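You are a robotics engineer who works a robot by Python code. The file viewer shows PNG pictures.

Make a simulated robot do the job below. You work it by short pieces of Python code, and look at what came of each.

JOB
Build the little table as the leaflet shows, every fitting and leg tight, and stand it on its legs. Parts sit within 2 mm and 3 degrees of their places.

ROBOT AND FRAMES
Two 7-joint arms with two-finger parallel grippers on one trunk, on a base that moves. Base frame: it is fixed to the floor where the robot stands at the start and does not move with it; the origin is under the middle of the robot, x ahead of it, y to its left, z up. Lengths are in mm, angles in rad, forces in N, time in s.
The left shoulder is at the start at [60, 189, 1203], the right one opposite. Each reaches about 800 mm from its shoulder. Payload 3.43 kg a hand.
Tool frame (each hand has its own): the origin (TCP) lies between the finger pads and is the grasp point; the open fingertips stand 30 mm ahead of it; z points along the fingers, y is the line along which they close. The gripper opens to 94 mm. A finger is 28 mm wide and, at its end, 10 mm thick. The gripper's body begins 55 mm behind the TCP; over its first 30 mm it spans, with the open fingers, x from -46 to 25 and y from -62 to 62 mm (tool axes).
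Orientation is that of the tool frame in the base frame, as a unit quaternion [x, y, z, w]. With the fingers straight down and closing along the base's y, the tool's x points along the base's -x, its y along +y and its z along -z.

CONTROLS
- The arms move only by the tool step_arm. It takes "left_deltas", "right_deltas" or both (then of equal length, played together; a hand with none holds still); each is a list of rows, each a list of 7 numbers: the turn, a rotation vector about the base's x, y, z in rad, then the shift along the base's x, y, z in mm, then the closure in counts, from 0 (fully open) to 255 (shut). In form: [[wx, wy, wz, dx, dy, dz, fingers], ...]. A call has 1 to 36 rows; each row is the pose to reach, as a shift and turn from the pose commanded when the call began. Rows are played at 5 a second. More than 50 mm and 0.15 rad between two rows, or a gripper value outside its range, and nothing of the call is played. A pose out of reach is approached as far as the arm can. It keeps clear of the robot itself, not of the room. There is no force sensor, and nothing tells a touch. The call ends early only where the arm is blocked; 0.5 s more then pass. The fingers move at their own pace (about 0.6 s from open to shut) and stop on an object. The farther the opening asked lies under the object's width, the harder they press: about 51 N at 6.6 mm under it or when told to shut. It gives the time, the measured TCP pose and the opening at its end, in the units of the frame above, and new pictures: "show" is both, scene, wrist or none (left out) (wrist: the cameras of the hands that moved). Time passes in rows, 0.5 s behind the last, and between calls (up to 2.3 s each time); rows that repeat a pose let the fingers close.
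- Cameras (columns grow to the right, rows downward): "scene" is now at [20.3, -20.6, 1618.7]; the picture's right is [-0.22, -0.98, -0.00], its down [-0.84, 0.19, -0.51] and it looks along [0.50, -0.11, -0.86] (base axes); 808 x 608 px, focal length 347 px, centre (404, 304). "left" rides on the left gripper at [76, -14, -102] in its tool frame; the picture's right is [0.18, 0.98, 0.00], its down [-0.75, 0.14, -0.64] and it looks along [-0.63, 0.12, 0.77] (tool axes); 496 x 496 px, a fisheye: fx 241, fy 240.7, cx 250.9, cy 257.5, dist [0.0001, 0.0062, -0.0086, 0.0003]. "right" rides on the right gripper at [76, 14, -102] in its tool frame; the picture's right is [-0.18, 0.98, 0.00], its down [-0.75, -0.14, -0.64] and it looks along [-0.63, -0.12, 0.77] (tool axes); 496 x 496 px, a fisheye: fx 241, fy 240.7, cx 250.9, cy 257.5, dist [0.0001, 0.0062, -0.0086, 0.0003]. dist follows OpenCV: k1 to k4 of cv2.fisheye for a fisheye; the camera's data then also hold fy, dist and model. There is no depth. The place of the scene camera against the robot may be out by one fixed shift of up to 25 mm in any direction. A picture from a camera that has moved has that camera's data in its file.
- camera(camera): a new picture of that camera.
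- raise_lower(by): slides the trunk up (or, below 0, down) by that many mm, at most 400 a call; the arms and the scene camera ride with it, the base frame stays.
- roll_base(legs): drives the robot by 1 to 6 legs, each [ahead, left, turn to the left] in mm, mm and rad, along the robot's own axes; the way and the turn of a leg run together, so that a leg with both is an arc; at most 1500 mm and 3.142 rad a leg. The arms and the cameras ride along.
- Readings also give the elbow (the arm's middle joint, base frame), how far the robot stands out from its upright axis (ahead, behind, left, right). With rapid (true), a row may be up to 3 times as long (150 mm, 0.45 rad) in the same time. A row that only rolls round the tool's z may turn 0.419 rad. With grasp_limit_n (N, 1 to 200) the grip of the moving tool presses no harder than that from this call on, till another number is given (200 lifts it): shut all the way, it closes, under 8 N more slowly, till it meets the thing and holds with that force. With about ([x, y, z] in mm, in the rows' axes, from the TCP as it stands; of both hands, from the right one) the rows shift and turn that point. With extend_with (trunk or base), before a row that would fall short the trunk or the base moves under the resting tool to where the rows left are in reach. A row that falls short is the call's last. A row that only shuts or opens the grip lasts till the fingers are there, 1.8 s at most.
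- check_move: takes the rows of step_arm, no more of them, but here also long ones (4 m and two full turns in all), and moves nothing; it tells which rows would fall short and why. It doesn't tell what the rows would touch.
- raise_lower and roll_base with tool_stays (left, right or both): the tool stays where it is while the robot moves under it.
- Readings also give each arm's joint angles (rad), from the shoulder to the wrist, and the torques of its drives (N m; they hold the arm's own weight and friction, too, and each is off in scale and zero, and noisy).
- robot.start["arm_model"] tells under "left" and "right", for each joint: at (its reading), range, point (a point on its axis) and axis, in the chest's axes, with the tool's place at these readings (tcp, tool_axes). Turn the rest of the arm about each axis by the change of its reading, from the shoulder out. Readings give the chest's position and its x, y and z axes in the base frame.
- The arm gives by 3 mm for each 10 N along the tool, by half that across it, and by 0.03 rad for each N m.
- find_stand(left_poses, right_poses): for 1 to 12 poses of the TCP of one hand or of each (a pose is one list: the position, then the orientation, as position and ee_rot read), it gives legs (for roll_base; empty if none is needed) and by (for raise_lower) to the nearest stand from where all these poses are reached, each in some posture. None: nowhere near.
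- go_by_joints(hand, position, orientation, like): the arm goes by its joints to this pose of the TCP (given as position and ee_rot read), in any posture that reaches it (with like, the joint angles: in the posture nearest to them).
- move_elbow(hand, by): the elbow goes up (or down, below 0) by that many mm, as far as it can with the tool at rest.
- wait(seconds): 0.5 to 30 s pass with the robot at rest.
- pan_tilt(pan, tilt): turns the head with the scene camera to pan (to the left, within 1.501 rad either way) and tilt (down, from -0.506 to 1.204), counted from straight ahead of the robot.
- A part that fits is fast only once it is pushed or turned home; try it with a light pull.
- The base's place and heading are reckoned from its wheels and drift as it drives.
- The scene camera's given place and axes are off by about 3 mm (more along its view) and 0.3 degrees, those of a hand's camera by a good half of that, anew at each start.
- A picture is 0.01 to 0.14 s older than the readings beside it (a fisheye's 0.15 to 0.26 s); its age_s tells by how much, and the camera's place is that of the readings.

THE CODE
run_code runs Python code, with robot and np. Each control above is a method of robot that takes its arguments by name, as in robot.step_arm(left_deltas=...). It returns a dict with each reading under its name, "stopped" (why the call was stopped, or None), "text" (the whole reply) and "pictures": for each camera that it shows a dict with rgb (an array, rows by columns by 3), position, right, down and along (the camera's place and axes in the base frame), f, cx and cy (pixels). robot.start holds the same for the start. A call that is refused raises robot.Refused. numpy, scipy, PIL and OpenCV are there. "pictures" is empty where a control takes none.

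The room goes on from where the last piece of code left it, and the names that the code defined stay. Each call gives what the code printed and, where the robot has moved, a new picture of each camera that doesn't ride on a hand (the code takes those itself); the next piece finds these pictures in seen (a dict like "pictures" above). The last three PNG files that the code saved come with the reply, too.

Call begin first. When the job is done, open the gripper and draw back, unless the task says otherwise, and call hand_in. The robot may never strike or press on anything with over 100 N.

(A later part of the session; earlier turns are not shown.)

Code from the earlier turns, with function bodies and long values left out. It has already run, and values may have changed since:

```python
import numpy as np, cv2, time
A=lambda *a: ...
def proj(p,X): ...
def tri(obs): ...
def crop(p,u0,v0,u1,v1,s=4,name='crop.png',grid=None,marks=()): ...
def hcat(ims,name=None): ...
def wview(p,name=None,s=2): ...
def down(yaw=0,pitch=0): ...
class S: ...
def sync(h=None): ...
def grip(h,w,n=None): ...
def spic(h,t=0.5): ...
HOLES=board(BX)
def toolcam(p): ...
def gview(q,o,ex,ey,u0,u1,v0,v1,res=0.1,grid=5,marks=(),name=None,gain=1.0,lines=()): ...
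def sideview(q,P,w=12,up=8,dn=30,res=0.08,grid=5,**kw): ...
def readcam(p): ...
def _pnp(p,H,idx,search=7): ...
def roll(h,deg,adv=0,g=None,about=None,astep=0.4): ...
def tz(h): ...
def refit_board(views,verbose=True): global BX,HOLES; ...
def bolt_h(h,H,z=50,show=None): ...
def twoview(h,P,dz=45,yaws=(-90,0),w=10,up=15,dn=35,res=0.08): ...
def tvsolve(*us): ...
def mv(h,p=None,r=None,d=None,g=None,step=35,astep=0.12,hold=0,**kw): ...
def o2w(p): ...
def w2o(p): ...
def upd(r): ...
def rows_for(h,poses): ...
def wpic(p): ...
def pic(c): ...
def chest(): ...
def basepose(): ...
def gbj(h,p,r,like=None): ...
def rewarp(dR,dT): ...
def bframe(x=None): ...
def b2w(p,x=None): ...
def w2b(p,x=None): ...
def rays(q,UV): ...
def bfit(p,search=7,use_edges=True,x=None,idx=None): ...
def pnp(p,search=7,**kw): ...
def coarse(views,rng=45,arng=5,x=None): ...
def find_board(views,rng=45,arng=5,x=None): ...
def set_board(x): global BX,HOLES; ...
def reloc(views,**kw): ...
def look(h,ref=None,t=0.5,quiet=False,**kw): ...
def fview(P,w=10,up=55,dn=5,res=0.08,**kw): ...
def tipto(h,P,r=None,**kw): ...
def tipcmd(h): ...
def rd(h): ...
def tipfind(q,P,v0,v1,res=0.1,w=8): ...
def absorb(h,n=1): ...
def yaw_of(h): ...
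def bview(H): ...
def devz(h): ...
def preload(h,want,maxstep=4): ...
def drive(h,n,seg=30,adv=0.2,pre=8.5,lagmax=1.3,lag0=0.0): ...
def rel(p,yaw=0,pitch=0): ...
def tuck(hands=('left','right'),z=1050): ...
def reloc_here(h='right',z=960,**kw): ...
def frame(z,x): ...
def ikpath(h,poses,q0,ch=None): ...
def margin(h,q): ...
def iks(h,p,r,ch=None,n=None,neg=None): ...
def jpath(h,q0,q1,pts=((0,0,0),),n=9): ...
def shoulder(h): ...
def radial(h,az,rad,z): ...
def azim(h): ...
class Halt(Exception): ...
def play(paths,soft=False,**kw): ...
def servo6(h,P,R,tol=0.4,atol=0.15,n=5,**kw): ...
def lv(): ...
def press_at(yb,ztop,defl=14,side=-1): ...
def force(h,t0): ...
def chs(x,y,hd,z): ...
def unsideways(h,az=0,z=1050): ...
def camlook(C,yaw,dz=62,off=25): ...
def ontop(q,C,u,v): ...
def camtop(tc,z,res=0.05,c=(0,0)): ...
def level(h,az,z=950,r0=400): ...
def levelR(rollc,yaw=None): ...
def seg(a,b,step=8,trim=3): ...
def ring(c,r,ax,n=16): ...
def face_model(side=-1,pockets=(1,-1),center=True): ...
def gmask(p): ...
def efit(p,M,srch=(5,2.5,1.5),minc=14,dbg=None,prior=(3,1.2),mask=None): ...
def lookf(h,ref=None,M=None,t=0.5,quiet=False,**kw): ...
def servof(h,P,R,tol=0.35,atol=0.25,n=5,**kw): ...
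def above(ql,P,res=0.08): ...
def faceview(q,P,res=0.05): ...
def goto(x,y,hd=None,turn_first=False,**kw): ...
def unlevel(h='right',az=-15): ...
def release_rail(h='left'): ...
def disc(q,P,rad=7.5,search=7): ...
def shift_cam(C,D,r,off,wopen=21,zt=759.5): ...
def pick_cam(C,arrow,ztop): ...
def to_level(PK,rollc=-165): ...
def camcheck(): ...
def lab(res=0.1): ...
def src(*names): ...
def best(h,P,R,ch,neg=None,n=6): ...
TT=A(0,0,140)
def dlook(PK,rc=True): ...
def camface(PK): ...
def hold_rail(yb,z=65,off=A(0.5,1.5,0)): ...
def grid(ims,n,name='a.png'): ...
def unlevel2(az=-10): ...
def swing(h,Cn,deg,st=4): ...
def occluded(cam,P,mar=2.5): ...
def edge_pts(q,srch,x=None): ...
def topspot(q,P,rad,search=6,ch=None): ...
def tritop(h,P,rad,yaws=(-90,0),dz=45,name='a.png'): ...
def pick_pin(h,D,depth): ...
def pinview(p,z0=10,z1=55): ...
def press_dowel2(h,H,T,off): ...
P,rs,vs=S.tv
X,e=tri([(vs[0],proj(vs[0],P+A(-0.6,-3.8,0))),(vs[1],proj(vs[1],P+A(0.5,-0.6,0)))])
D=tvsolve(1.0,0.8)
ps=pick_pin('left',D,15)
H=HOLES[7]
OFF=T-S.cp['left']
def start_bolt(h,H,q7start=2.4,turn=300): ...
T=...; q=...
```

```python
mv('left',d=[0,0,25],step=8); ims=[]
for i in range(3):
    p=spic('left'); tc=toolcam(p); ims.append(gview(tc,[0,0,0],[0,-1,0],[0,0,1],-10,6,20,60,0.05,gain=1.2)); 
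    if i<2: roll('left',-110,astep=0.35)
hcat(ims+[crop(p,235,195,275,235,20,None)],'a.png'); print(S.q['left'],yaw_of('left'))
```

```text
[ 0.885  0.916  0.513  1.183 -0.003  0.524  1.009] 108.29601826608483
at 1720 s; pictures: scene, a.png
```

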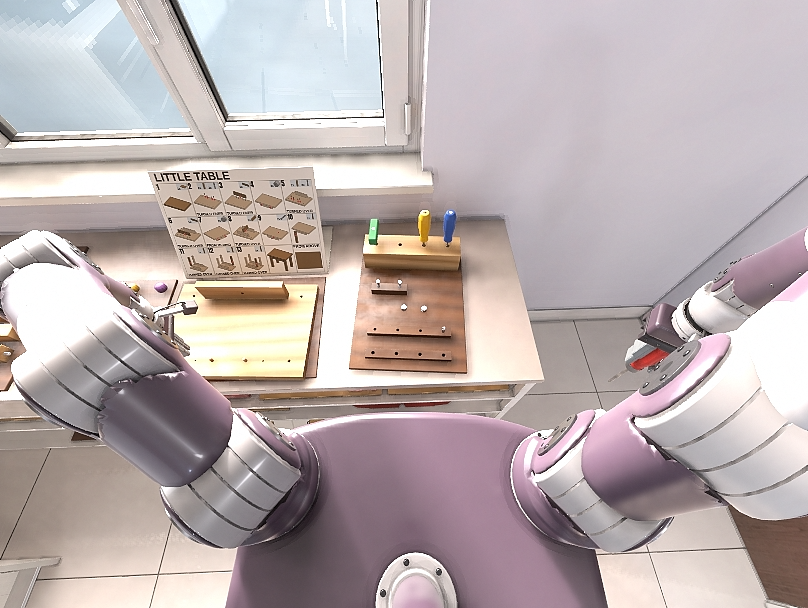

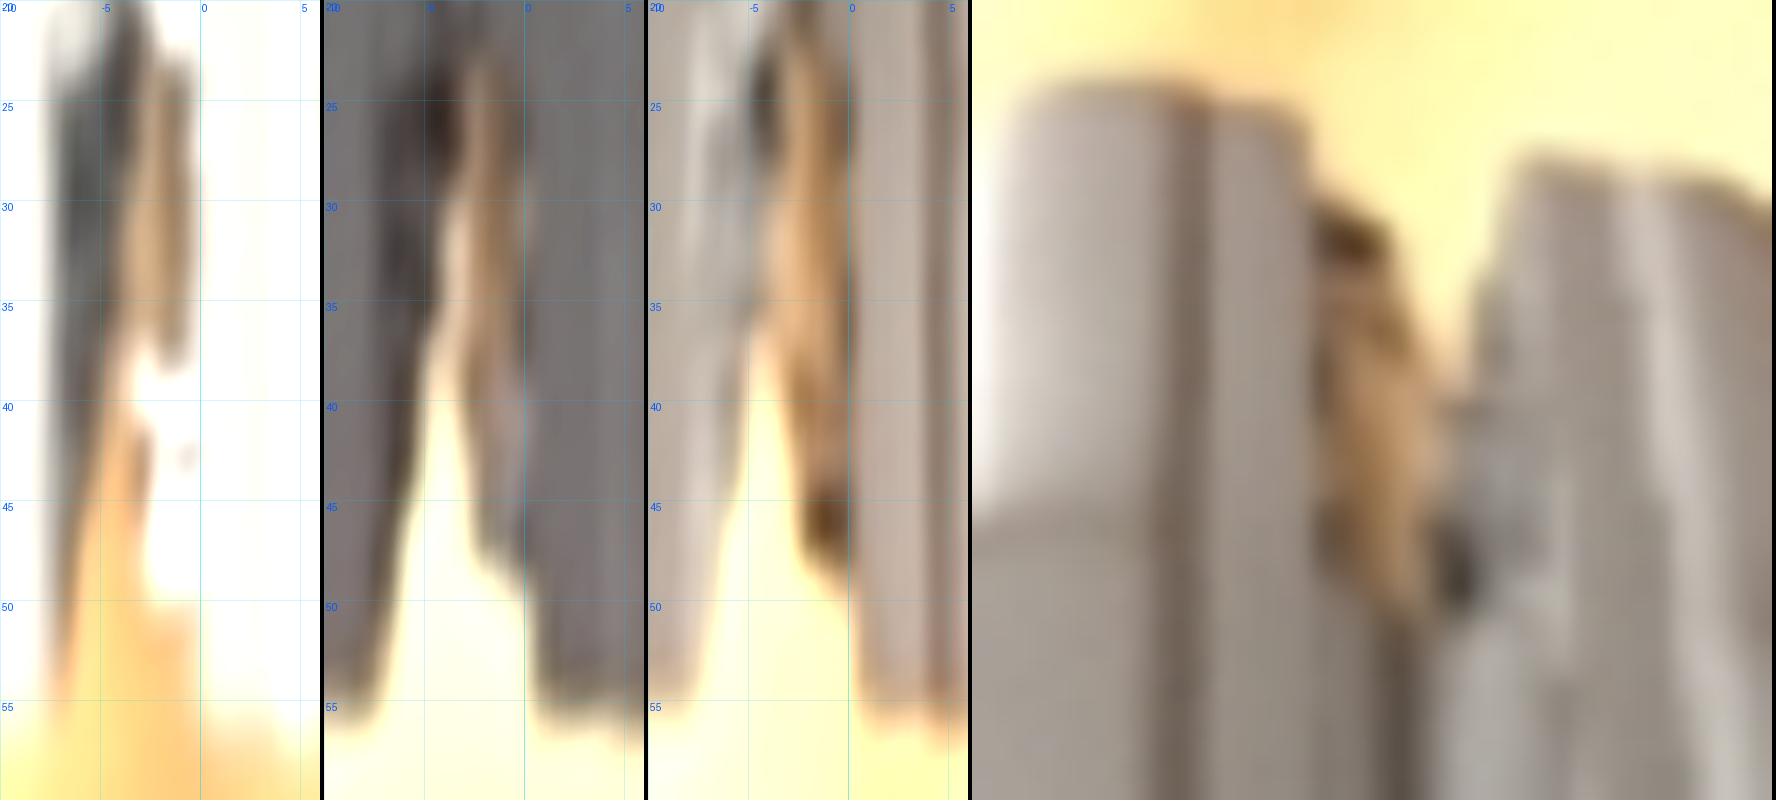

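```python
BT=A(-0.85,0,47.5)
def seat(h,H,BT,yaw,turn,tol=0.25):
    r=down(yaw,0); d=yaw_of(h)-yaw; 
    if abs(d)>3: roll(h,d,astep=0.35)
    mv(h,H-r.apply(BT)+A(0,0,4)-OFF,r,step=8)
    T,R,q=servo6(h,H-r.apply(BT)+A(0,0,2.5),r,tol=tol,atol=0.4,n=5)
    f=lambda: (lambda T,R,q: print('tip',(T+R.apply(BT)-H).round(2),'n',q['n'],q['ne'],'defl %.1f'%(T-S.cp[h])[2],rd(h)))(*look(h,quiet=True))
    mv(h,d=[0,0,H[2]+BT[2]-T[2]-1.2],step=2); f(); mv(h,d=[0,0,-2.5],step=2); f()
    n=int(np.ceil(turn/70))
    for i in range(n): roll(h,turn/n,adv=0.3,about=[BT[0],BT[1],0],astep=0.25); f()
    mv(h,d=[0,0,4.5],step=2); f(); mv(h,d=[0,0,2.5],step=2); f()
OFF=A(-1,-0.2,0.3); seat('left',H,BT,40,140)
```

```text
servo6 5 err [ 0.22 -0.3   0.  ] [ 0.01  0.01 -0.38] n 0 17
tip [ 0.14  0.59 -0.29] n 0 14 defl 0.8 dev(tool) [-2.7  2.  -0.9] tq7 0.06 lag 0.2 q7 -0.18
tip [ 0.57  1.38 -1.85] n 0 13 defl 1.7 dev(tool) [-1.9  2.4 -0.2] tq7 0.05 lag 0.2 q7 -0.19
tip [ 4.65  0.28 -3.19] n 3 13 defl 0.7 dev(tool) [1.9 2.7 0. ] tq7 -0.03 lag -0.1 q7 -1.41
tip [-0.48 -0.4  -3.31] n 2 25 defl 0.9 dev(tool) [ 2.5 -1.1  1.3] tq7 -0.08 lag 0.2 q7 -2.63
tip [-0.52 -0.37 -3.1 ] n 2 25 defl -3.4 dev(tool) [ 2.7 -1.2  5.2] tq7 -0.01 lag 0.0 q7 -2.63
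tip [-0.17  0.09 -0.77] n 1 25 defl -3.6 dev(tool) [ 3.2 -2.2  4.9] tq7 0.08 lag 0.0 q7 -2.63
at 1738 s; pictures: scene
```

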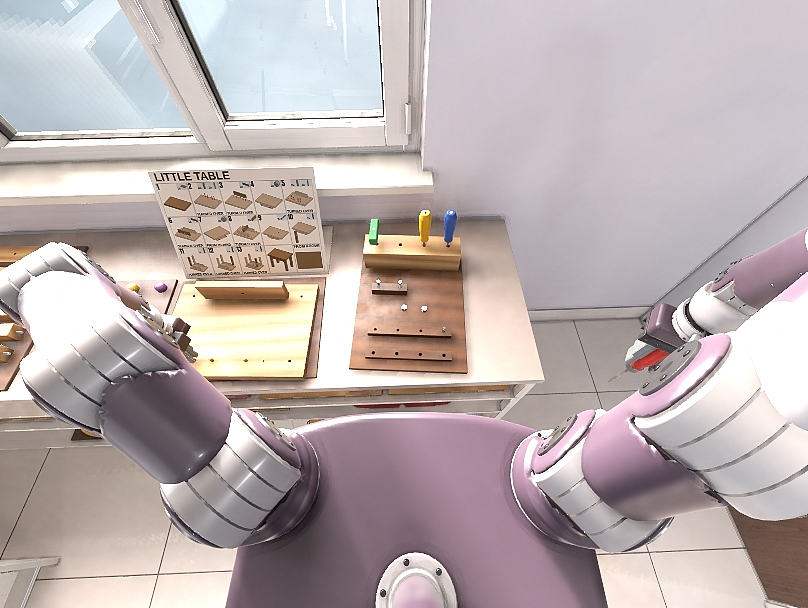

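```python
mv('left',d=[0,0,-4.3],step=2); print(rd('left')); grip('left',30); mv('left',d=[0,0,25],step=10); FREE=[0,5,6,10,11]
T,R,q=look('left',H); i1=sideview(q,H,10,42,5,0.07)[0]
roll('left',yaw_of('left'),astep=0.35); T,R,q=look('left',H); i2=sideview(q,H,10,42,5,0.07)[0]; hcat([i1,i2],'b.png')
mv('left',d=[0,0,50]); mv('left',[564,-787,890],down(0,0))
twoview('left',[564,-787.5,790.3],dz=45,w=8,up=8,dn=30,res=0.06)
```

```text
dev(tool) [ 3.1 -2.1  0.7] tq7 -0.03 lag 0.1 q7 -2.62
left n 2 25 res 0.78 rel [-0.45  0.05 72.25] true-cmd [-0.72 -0.65  1.22] rot [ 0.04 -0.01 -0.05] read-cmd [-0.   1.8 -0.7] w 29.2
left n 4 32 res 0.29 rel [-0.6   0.23 72.44] true-cmd [-0.87 -0.47  1.41] rot [-0.08  0.24 -0.13] read-cmd [-1.4  2.4 -0.6] w 29.2
at 1755 s; pictures: scene, b.png, a.png
```

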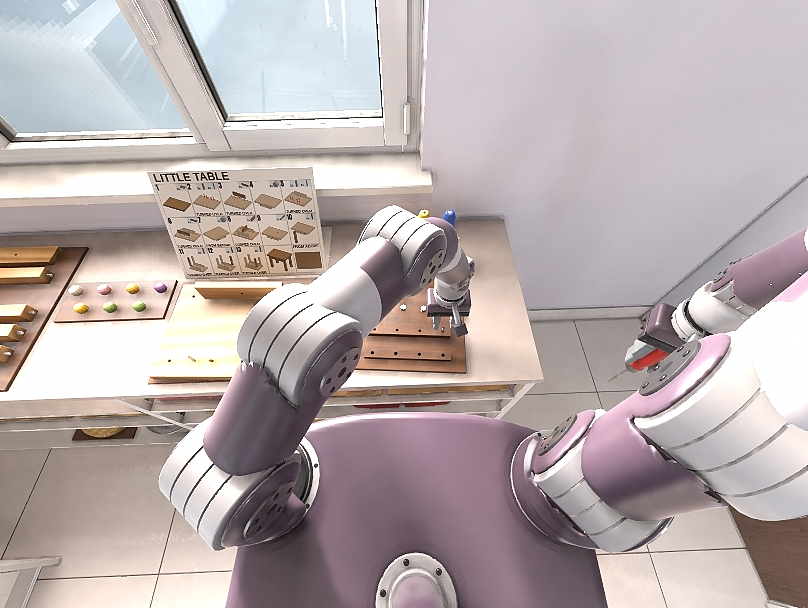

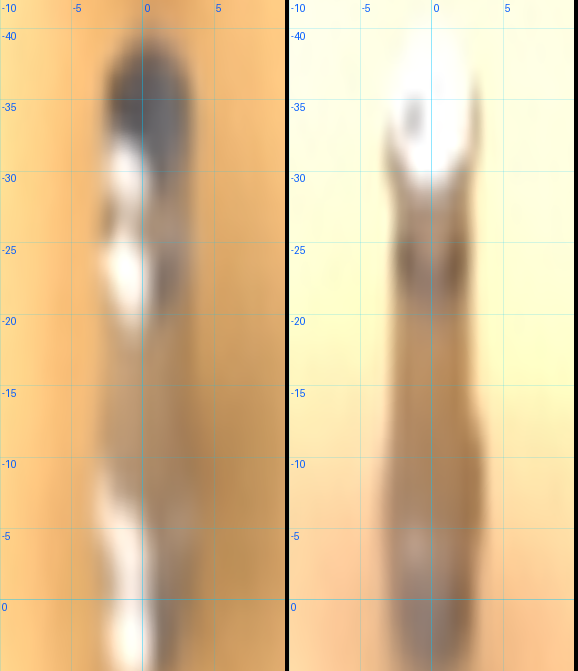

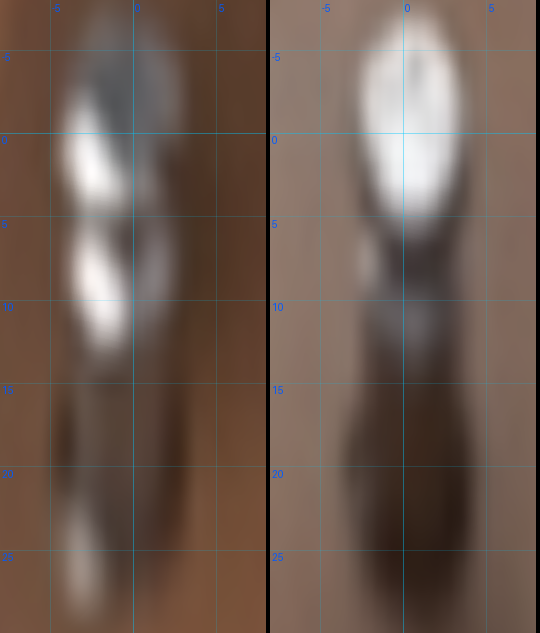

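```python
D=tvsolve(-0.6,0.4)+A(0.5,0,0); D[2]=790.3; print(D)
ps=pick_pin('left',D,15)
H=HOLES[10]; mv('left',H+A(0,0,100)); mv('left',H+A(0,0,75),step=15)
p=spic('left'); hcat([pinview(ps[0],0,45),gview(toolcam(p),[0,0,0],[0,-1,0],[0,0,1],-10,6,20,60,0.05,gain=1.2)],'a.png'); print(S.q['left'])
```

```text
[ 565.168 -787.771  790.3  ]
dev(tool) [0.9 2.3 0.7] tq7 0.03 lag 0.1 q7 0.62
w 4.8 4.8
[ 0.567  0.616  0.77   1.566  0.01   0.194 -0.572]
at 1767 s; pictures: scene, a.png
```

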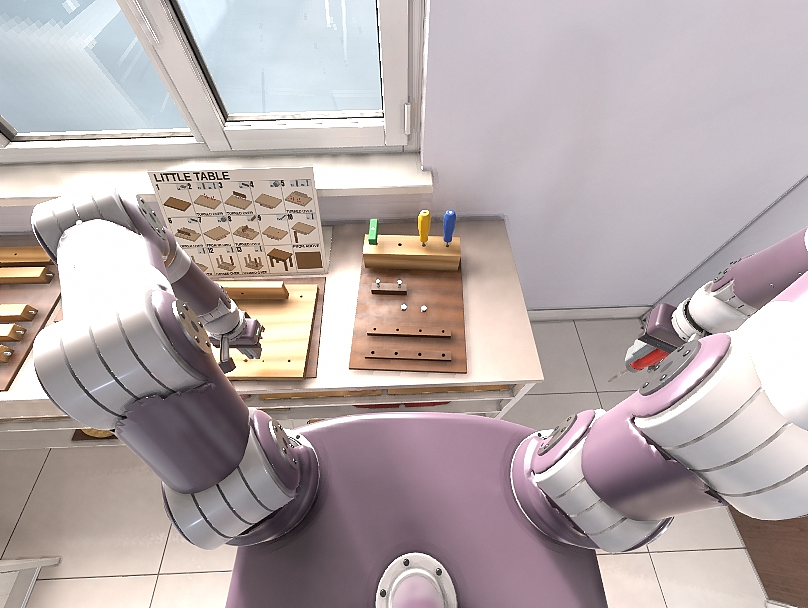

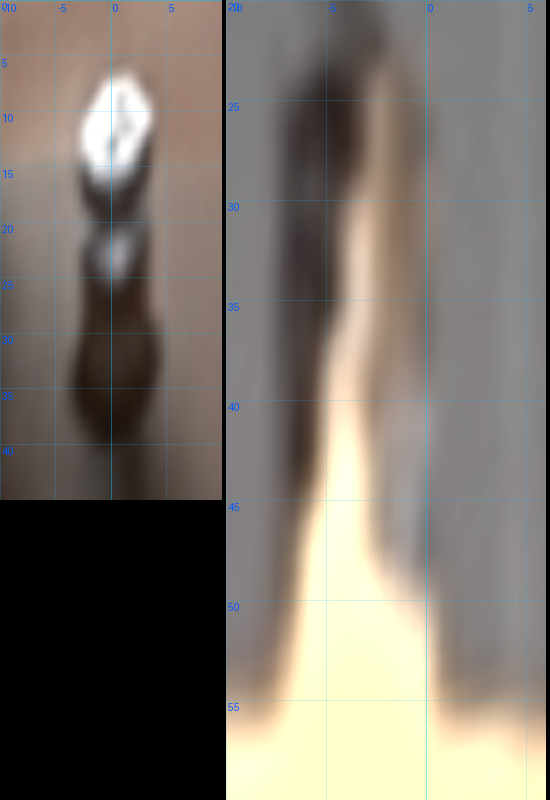

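```python
BT=A(-0.4,0,47.5); OFF=A(-0.5,-0.7,1)
def seat(h,H,BT,yaw,turn,tol=0.25):
    r=down(yaw,0); d=yaw_of(h)-yaw; 
    if abs(d)>3: roll(h,d,astep=0.35)
    mv(h,H-r.apply(BT)+A(0,0,4)-OFF,r,step=8)
    T,R,q=servo6(h,H-r.apply(BT)+A(0,0,2.5),r,tol=tol,atol=0.4,n=5)
    f=lambda: (lambda T,R,q: print('tip',(T+R.apply(BT)-H).round(2),'n',q['n'],q['ne'],'defl %.1f'%(T-S.cp[h])[2],rd(h)))(*look(h,quiet=True))
    mv(h,d=[0,0,H[2]+BT[2]-T[2]-2],step=2); f(); mv(h,d=[0,0,-3],step=2); f()
    n=int(np.ceil(turn/70))
    for i in range(n): roll(h,turn/n,adv=0.3,about=[BT[0],BT[1],0],astep=0.25); f()
    mv(h,d=[0,0,5],step=2); f()
seat('left',H,BT,0,130)
```

```text
servo6 5 err [-0.33  0.35  0.64] [-0.27 -0.09  0.37] n 3 25
tip [ 0.35 -0.25 -2.5 ] n 2 24 defl 1.8 dev(tool) [ 0.3  2.5 -0.1] tq7 0.10 lag -0.2 q7 -0.59
tip [ 0.84  2.29 -4.55] n 0 16 defl 2.8 dev(tool) [ 0.3  2.6 -2.9] tq7 -0.03 lag -0.2 q7 -0.59
tip [ 0.3  -2.35 -5.61] n 1 19 defl 2.0 dev(tool) [ 3.1 -0.5 -2.5] tq7 0.13 lag 0.0 q7 -1.71
tip [-0.67 -0.59 -5.47] n 1 25 defl 2.4 dev(tool) [ 1.6 -4.  -1.5] tq7 -0.05 lag -0.1 q7 -2.83
tip [-0.23 -0.18 -4.01] n 1 25 defl -1.1 dev(tool) [ 1.1 -2.1  2.4] tq7 -0.07 lag -0.1 q7 -2.83
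at 1781 s; pictures: scene
```

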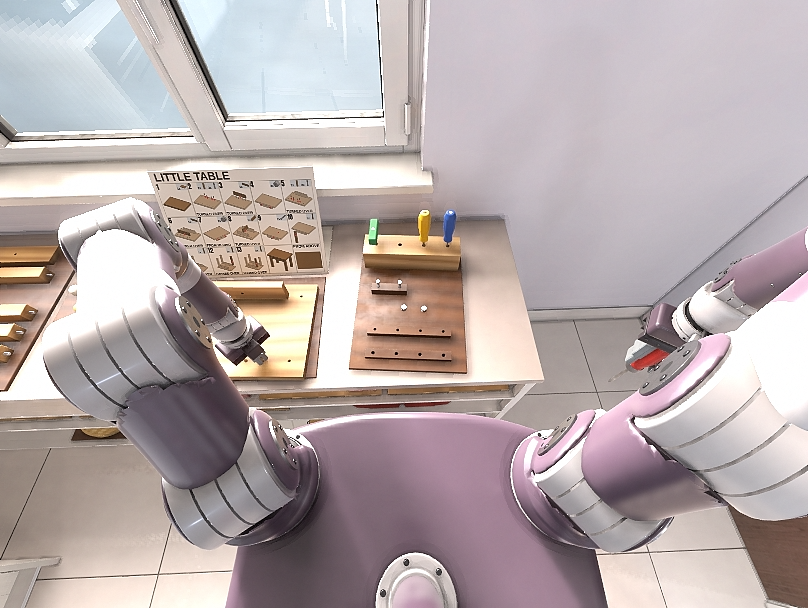

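```python
mv('left',d=[0,0,-2],step=2); grip('left',30); mv('left',d=[0,0,28],step=10); FREE=[0,5,6,11]
T,R,q=look('left',H); i1=sideview(q,H,10,42,5,0.07)[0]
roll('left',yaw_of('left'),astep=0.35); T,R,q=look('left',H); i2=sideview(q,H,10,42,5,0.07)[0]; hcat([i1,i2],'a.png')
mv('left',d=[0,0,60]); tuck()
goto(100,-150,0)
vs=reloc_here('left',960); print(chest()[0])
```

```text
left n 1 30 res 0.16 rel [ 0.08 -1.28 71.06] true-cmd [ 0.05 -0.19  0.47] rot [0.02 0.06 0.05] read-cmd [-0.5  2.2 -1.3] w 30.5
left n 2 26 res 0.12 rel [-0.02 -1.33 70.7 ] true-cmd [-0.05 -0.24  0.11] rot [ 0.11  0.15 -0.09] read-cmd [-0.4  2.  -0.8] w 30.5
base [ 104.179 -151.474   -0.013] chest [90.4, -152.6, 1186.4]
coarse [ 1.66 -2.   -9.   -0.75]
[[-0.05 -0.29 -1.65  0.33  4.   52.  ]
 [ 1.52 -0.17 -1.88 -0.02  3.   58.  ]]
drift [-1.26 -9.23 -1.76 -0.59] base [ 104.256 -147.165   -0.002]
[ 104.26  -149.286 1189.246]
at 1801 s; pictures: scene, a.png
```

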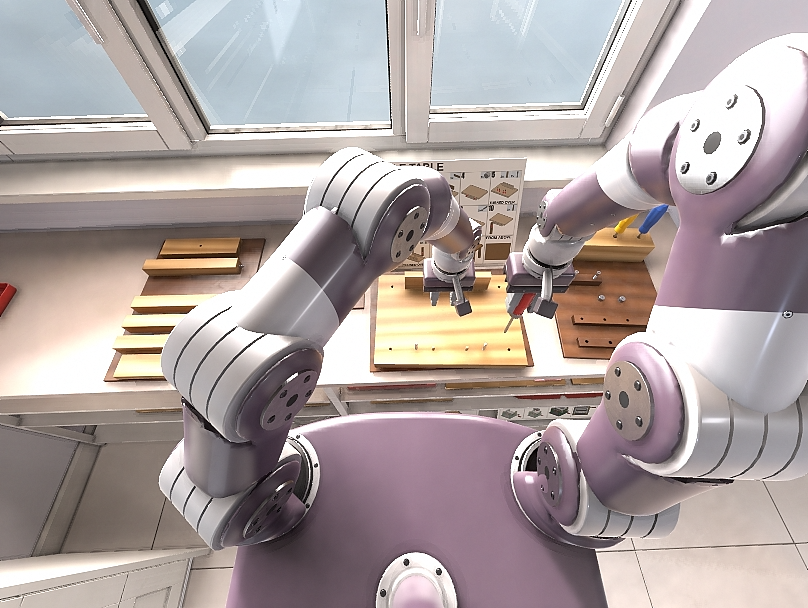

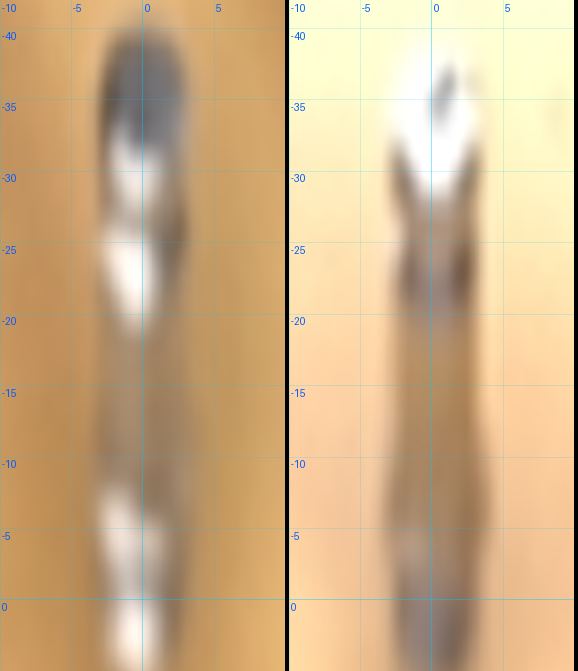

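```python
tuck(('left',)); mv('left',d=[0,60,0])
upd(robot.raise_lower(by=1255-chest()[0][2])); sync()
def over_bolt(H,hgt=35):
    h='right'; r=down(0,0); tipto(h,H+A(0,0,hgt+25),r); tipto(h,H+A(0,0,hgt+6),r,step=8)
    T,R,q=servo6(h,H+A(0,0,hgt+5)-r.apply(TT),r,tol=0.35,atol=0.3,n=4)
    i1=sideview(q,H+A(0,0,hgt),8,25,12,0.06)[0]; roll(h,-90,astep=0.35); T,R,q=look(h,H); i2=sideview(q,H+A(0,0,hgt),8,25,12,0.06)[0]
    hcat([i1,i2],'a.png'); print(S.q[h]); return T-S.cp[h]
H=HOLES[10]; OFF=over_bolt(H)
```

```text
servo6 4 err [-0.47 -0.07  0.32] [0.02 0.07 0.09] n 3 37
right n 2 35 res 0.12 rel [ -0.92  -0.04 180.48] true-cmd [-1.03  1.63 -1.5 ] rot [0.02 0.06 0.35] read-cmd [-1.2  1.5 -0.7] w 26.8
[-0.019  0.654  0.415  1.957 -0.002  0.113 -1.552]
at 1816 s; pictures: scene, a.png
```

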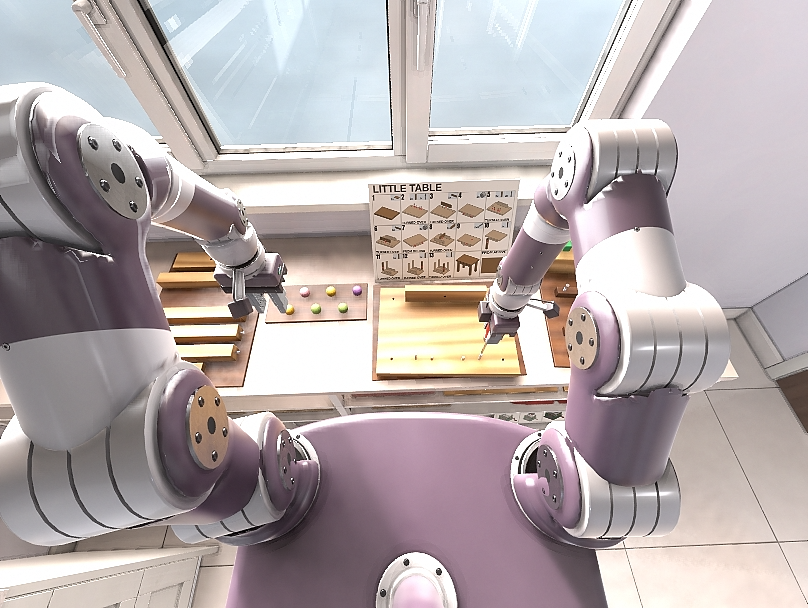

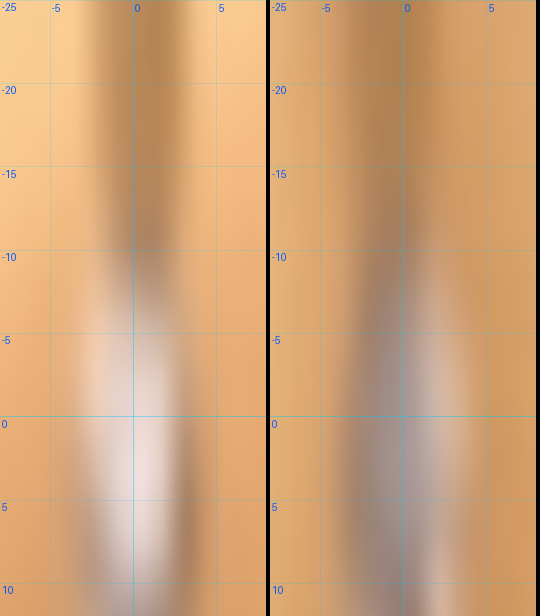

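```python
def bh(H,t=0.4):
    T,R,q=look('right',quiet=True,t=t if t>=0.5 else 0.5); return (T+R.apply(TT)-H),q
def stroke2(H,pre=8.5,fine=False,q0=-2.6,q1=2.75,lagmax=1.0):
    h='right'; back=np.degrees(q0-S.q[h][6])
    if back<-5: preload(h,5,4); roll(h,back,astep=0.4)
    preload(h,pre,4); preload(h,pre,3); tight=False; log=[]
    while S.q[h][6]<q1-0.1:
        seg=min(6 if fine else 40,np.degrees(q1-S.q[h][6])); preload(h,pre,2); roll(h,seg,seg/144,astep=0.2); log.append((round(tz(h),1),round(S.tq[h][6],2)))
        if tz(h)<-lagmax: tight=True; break
    e,q=bh(H); print('tip',e.round(2),'n',q['n'],q['ne'],rd(h),log[-8:]); return tight,e[2],q
mv('right',d=[0.6,0,0]); roll('right',-58,astep=0.35); mv('right',d=[0,0,-8],step=2); print(bh(H)[0],rd('right'))
t,z,q=stroke2(H); sideview(q,H+A(0,0,30),8,25,32,0.08)[0].save('a.png')
```

```text
[ 0.552 -0.827 33.329] dev(tool) [-0.9 -0.1 -2. ] tq7 0.06 lag 0.0 q7 -2.53
tip [ 0.82 -0.03 27.53] n 3 43 dev(tool) [-0.4 -0.9 -7.2] tq7 0.20 lag -0.2 q7 2.73 [(np.float64(-0.1), np.float64(0.21)), (np.float64(-0.1), np.float64(0.03)), (np.float64(-0.4), np.float64(0.18)), (np.float64(-0.3), np.float64(0.17)), (np.float64(-0.4), np.float64(0.26)), (np.float64(-0.4), np.float64(0.25)), (np.float64(-0.2), np.float64(0.16)), (np.float64(-0.2), np.float64(0.19))]
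at 1832 s; pictures: scene, a.png
```

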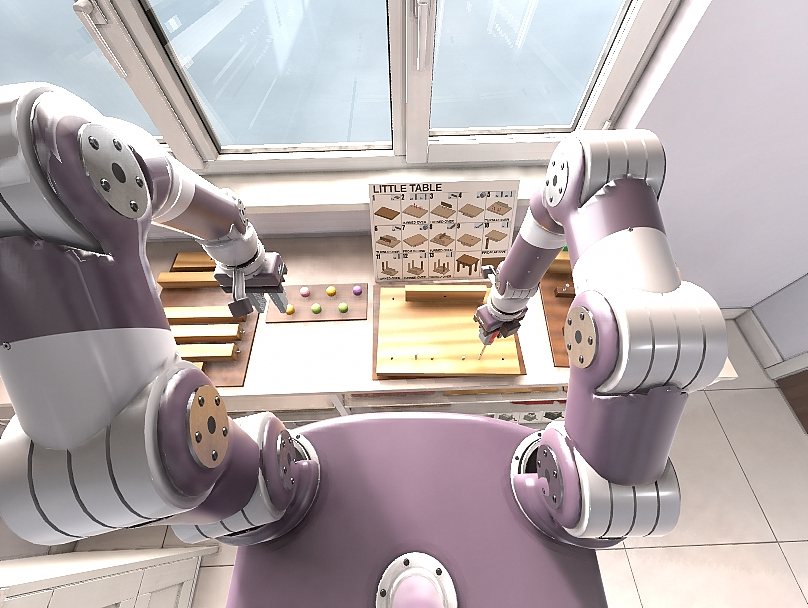

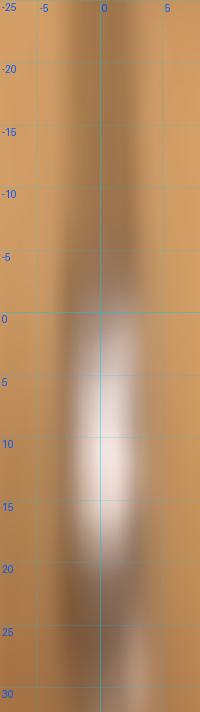

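```python
np.set_printoptions(legacy='1.25')
for i in range(2):
    t,z,q=stroke2(H)
    if t: break
```

```text
tip [ 0.41 -0.03 22.89] n 3 42 dev(tool) [-0.7 -1.4 -7. ] tq7 0.26 lag -0.2 q7 2.74 [(-0.5, 0.16), (-0.5, 0.21), (-0.3, 0.33), (-0.3, 0.23), (-0.4, 0.3), (-0.2, 0.29), (-0.6, 0.33), (-0.6, 0.4)]
tip [ 0.63  0.46 18.03] n 3 44 dev(tool) [-2.6 -0.9 -8.5] tq7 0.33 lag -0.6 q7 2.67 [(-0.5, 0.28), (-0.5, 0.26), (-0.5, 0.3), (-0.5, 0.36), (-0.8, 0.01), (-0.6, 0.35), (-0.9, 0.32), (-0.8, 0.28)]
at 1864 s; pictures: scene
```

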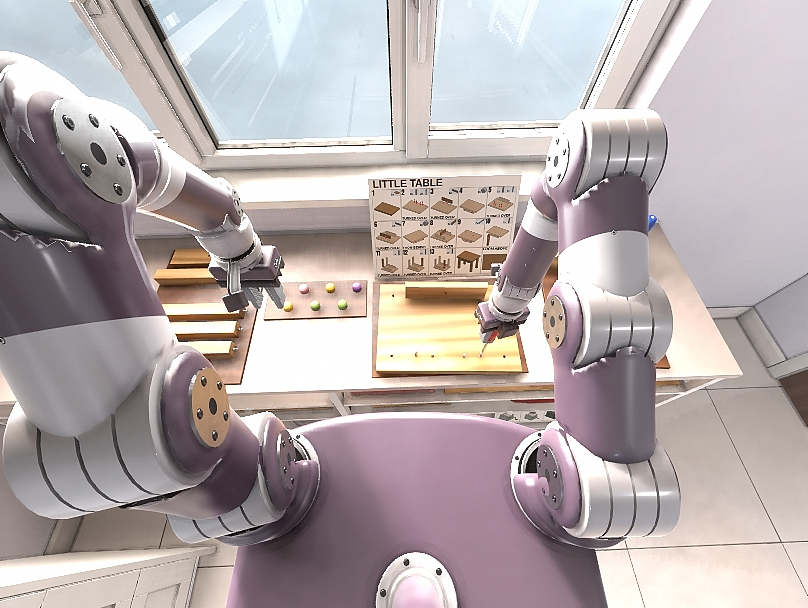

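```python
mv('left',A(530,-110,900),down(0,0)); mv('left',A(530,-140,860),down(0,0),step=20)
def lbolt(H):
    T,R,q=look('left',quiet=True); print('n',q['n'],q['ne']); return sideview(q,H,10,50,5,0.08)[0],q
im,q=lbolt(H); hcat([im,sideview(q,HOLES[7],10,50,5,0.08)[0],wview(q,s=1.4)],'a.png')
```

```text
n 2 26
at 1869 s; pictures: scene, a.png
```

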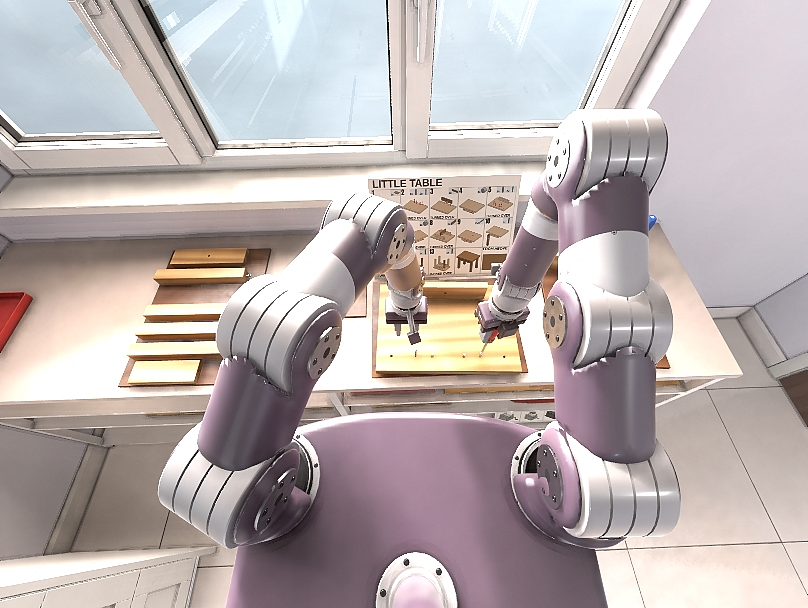

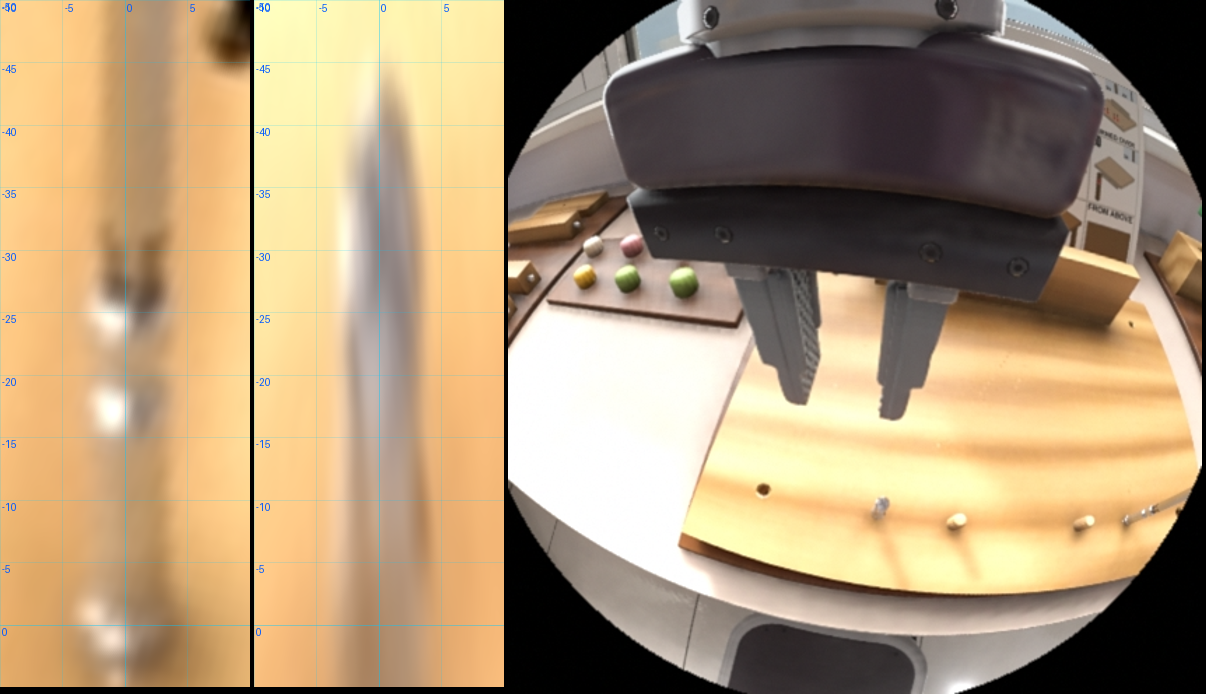

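```python
def stroke3(H,pre=8.5,seg=8,q0=-2.6,q1=2.75,lagmax=1.25,tqmax=0.8):
    h='right'; back=np.degrees(q0-S.q[h][6])
    if back<-5: preload(h,5,4); roll(h,back,astep=0.4)
    preload(h,pre,4); preload(h,pre,3); tight=False; log=[]
    while S.q[h][6]<q1-0.1:
        s_=min(seg if (not log or log[-1][1]<0.55) else 2.5,np.degrees(q1-S.q[h][6])); preload(h,pre,2); roll(h,s_,s_/144,astep=0.2); log.append((round(tz(h),1),round(S.tq[h][6],2)))
        if tz(h)<-lagmax and S.tq[h][6]>tqmax: tight=True; break
        if len(log)>3 and max(l[1] for l in log[-4:])>0.65 and log[-1][1]<0.15 and log[-1][0]>-0.3: print('cam-out'); tight=True; break
    print(rd(h),log); return tight
t=stroke3(H); im,q=lbolt(H); im.save('a.png')
```

```text
dev(tool) [-0.4 -3.  -8.3] tq7 0.98 lag -1.6 q7 1.55 [(-0.0, 0.07), (-0.7, 0.18), (-0.8, 0.21), (-0.5, 0.15), (-0.7, 0.39), (-1.0, 0.38), (-0.7, 0.45), (-0.7, 0.36), (-0.8, 0.39), (-0.6, 0.37), (-0.8, 0.44), (-0.6, 0.34), (-0.6, 0.3), (-0.9, 0.42), (-1.0, 0.32), (-0.5, 0.35), (-0.8, 0.43), (-1.0, 0.46), (-0.7, 0.35), (-1.0, 0.43), (-0.8, 0.4), (-0.7, 0.44), (-0.8, 0.41), (-0.4, 0.45), (-1.0, 0.51), (-0.6, 0.22), (-0.6, 0.34), (-0.8, 0.42), (-0.9, 0.5), (-0.6, 0.27), (-0.7, 0.52), (-1.4, 0.61), (-1.4, 0.6), (-1.4, 0.55), (-1.6, 0.98)]
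n 2 26
at 1896 s; pictures: scene, a.png
```

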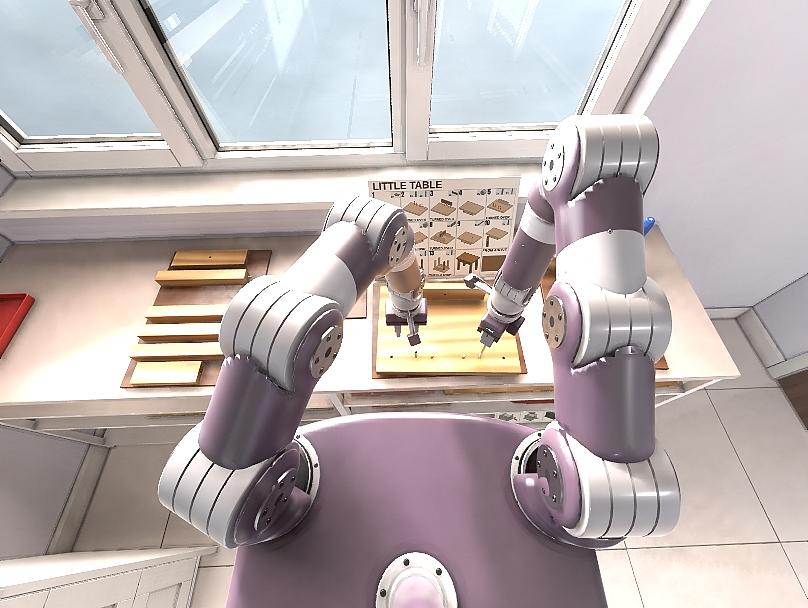

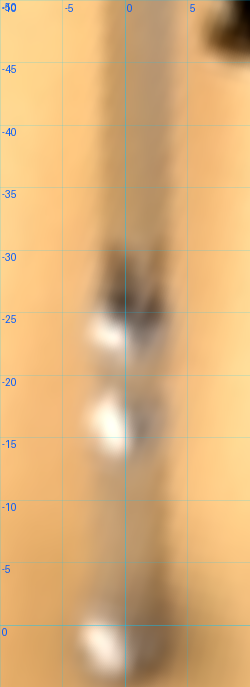

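```python
for i in range(2): roll('right',2.5); print(rd('right'))
e,q=bh(H); print(e); roll('right',-10); mv('right',d=[0,0,12],step=4); mv('right',d=[0,0,30],step=10)
TT=A(0,0,133)
mv('left',A(530,30,880),down(0,0)); mv('left',A(500,30,860),down(0,0))
roll('right',yaw_of('right'),astep=0.35)
H=HOLES[7]; OFF=over_bolt(H); lbolt(H)[0].save('b.png')
```

```text
dev(tool) [-0.6 -2.7 -8.4] tq7 1.05 lag -2.0 q7 1.56
dev(tool) [-1.4 -2.  -7.8] tq7 1.00 lag -2.3 q7 1.58
[ 0.267 -0.055 16.368]
servo6 1 err [ 0.18 -0.12  0.23] [ 0.02 -0.11 -0.12] n 3 42
right n 1 27 res 0.05 rel [  0.29   0.11 171.79] true-cmd [-1.97  0.8  -4.68] rot [-0.01  0.13  0.3 ] read-cmd [-0.9  0.3 -2.4] w 26.5
[-0.504  0.956 -0.077  2.053 -0.012  0.206 -1.051]
n 1 21
at 1912 s; pictures: scene, a.png, b.png
```

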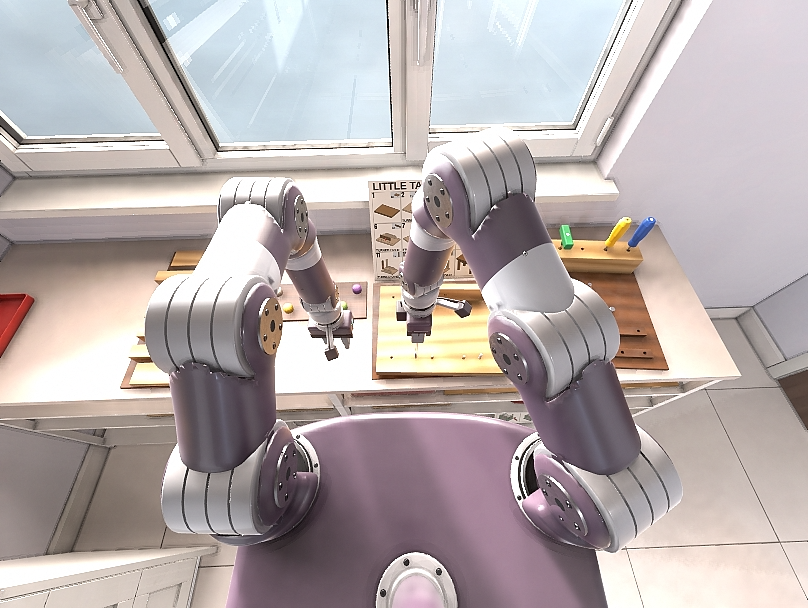

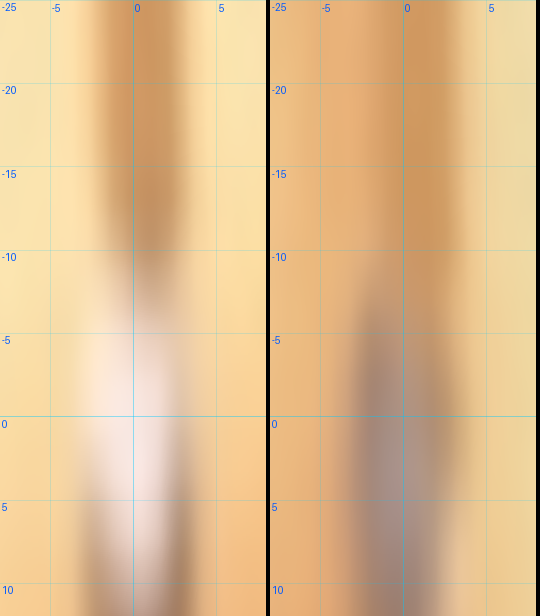

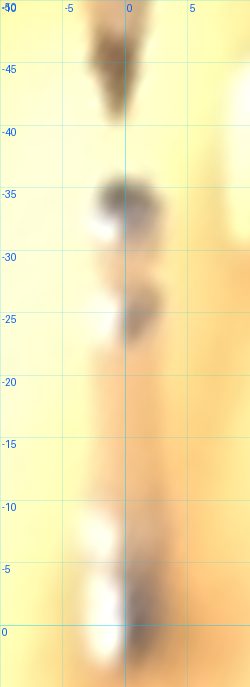

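```python
mv('right',d=[-0.6,0.4,0]); roll('right',-88,astep=0.35); mv('right',d=[0,0,-8],step=2); print(bh(H)[0],rd('right'))
ims=[]
for i in range(3):
    t,z,q=stroke2(H,lagmax=1.3); ims.append(lbolt(H)[0])
    if t: break
hcat(ims,'a.png')
```

```text
[-0.034 -0.893 33.599] dev(tool) [-1.2 -0.1 -0.9] tq7 0.09 lag 0.2 q7 -2.58
tip [ 0.71  0.22 29.57] n 4 26 dev(tool) [ 0.7  0.2 -8.5] tq7 0.16 lag -0.6 q7 2.74 [(-0.5, 0.17), (-0.6, 0.15), (-0.3, 0.18), (-0.3, 0.12), (-0.6, 0.17), (-0.5, 0.21), (-0.5, 0.15), (-0.6, 0.22)]
n 1 21
tip [ 0.83 -0.27 27.92] n 3 27 dev(tool) [ 0.3  0.2 -9.3] tq7 0.17 lag -0.3 q7 2.74 [(-0.4, 0.35), (-0.5, 0.29), (-0.4, 0.24), (-0.4, 0.23), (-0.7, 0.34), (-0.6, 0.19), (-0.5, 0.19), (-0.6, 0.21)]
n 1 21
tip [ 0.9   0.08 25.55] n 2 27 dev(tool) [ 1.8 -0.6 -8.2] tq7 0.39 lag -0.7 q7 2.77 [(-0.2, 0.31), (-0.6, 0.39), (-0.6, 0.31), (-0.6, 0.12), (-0.5, 0.46), (-0.5, 0.29), (-0.7, 0.29), (-0.7, 0.41)]
n 1 21
at 1962 s; pictures: scene, a.png
```

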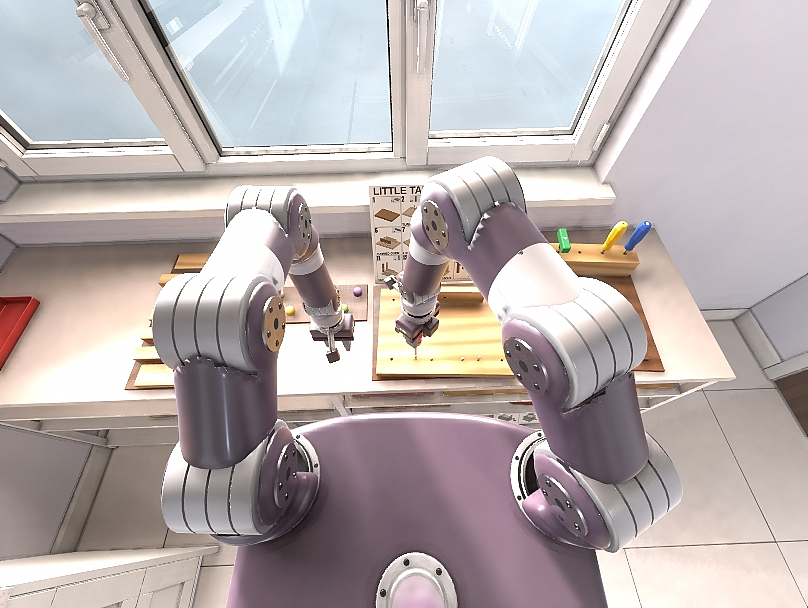

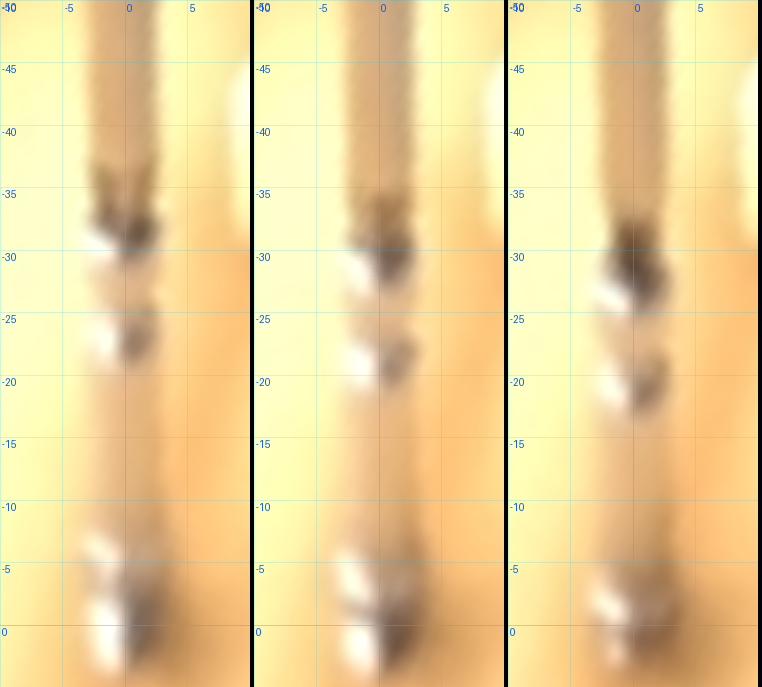

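```python
for i in range(2):
    t=stroke3(H,seg=10)
    if t: break
if t and tz('right')<-0.8:
    for i in range(2): roll('right',2.5); print(rd('right'))
e,q=bh(H); print(e); lbolt(H)[0].save('a.png')
```

```text
dev(tool) [ 1.1 -2.3 -8.3] tq7 0.60 lag -1.6 q7 2.75 [(-0.7, 0.36), (-0.6, 0.29), (-0.3, 0.47), (-0.8, 0.27), (-0.6, 0.45), (-0.9, 0.41), (-0.7, 0.39), (-0.8, 0.43), (-0.5, 0.27), (-0.8, 0.39), (-0.6, 0.07), (-0.8, 0.19), (-0.7, 0.53), (-0.7, 0.37), (-0.6, 0.53), (-0.7, 0.27), (-0.6, 0.44), (-0.7, 0.47), (-0.6, 0.36), (-0.4, 0.41), (-0.7, 0.36), (-0.9, 0.16), (-0.7, 0.45), (-0.7, 0.37), (-0.6, 0.42), (-0.9, 0.51), (-0.7, 0.33), (-0.8, 0.28), (-0.7, 0.45), (-0.9, 0.41), (-1.6, 0.6)]
dev(tool) [ 0.  -0.9 -8.2] tq7 0.83 lag -1.8 q7 -2.18 [(-0.1, 0.21), (-1.6, 0.78), (-1.6, 0.58), (-1.8, 0.83)]
dev(tool) [-0.3 -1.1 -8.2] tq7 1.03 lag -1.8 q7 -2.12
dev(tool) [ 0.2 -0.9 -8.2] tq7 0.66 lag -1.3 q7 -2.09
[ 0.205 -0.966 23.53 ]
n 1 22
at 1998 s; pictures: scene, a.png
```

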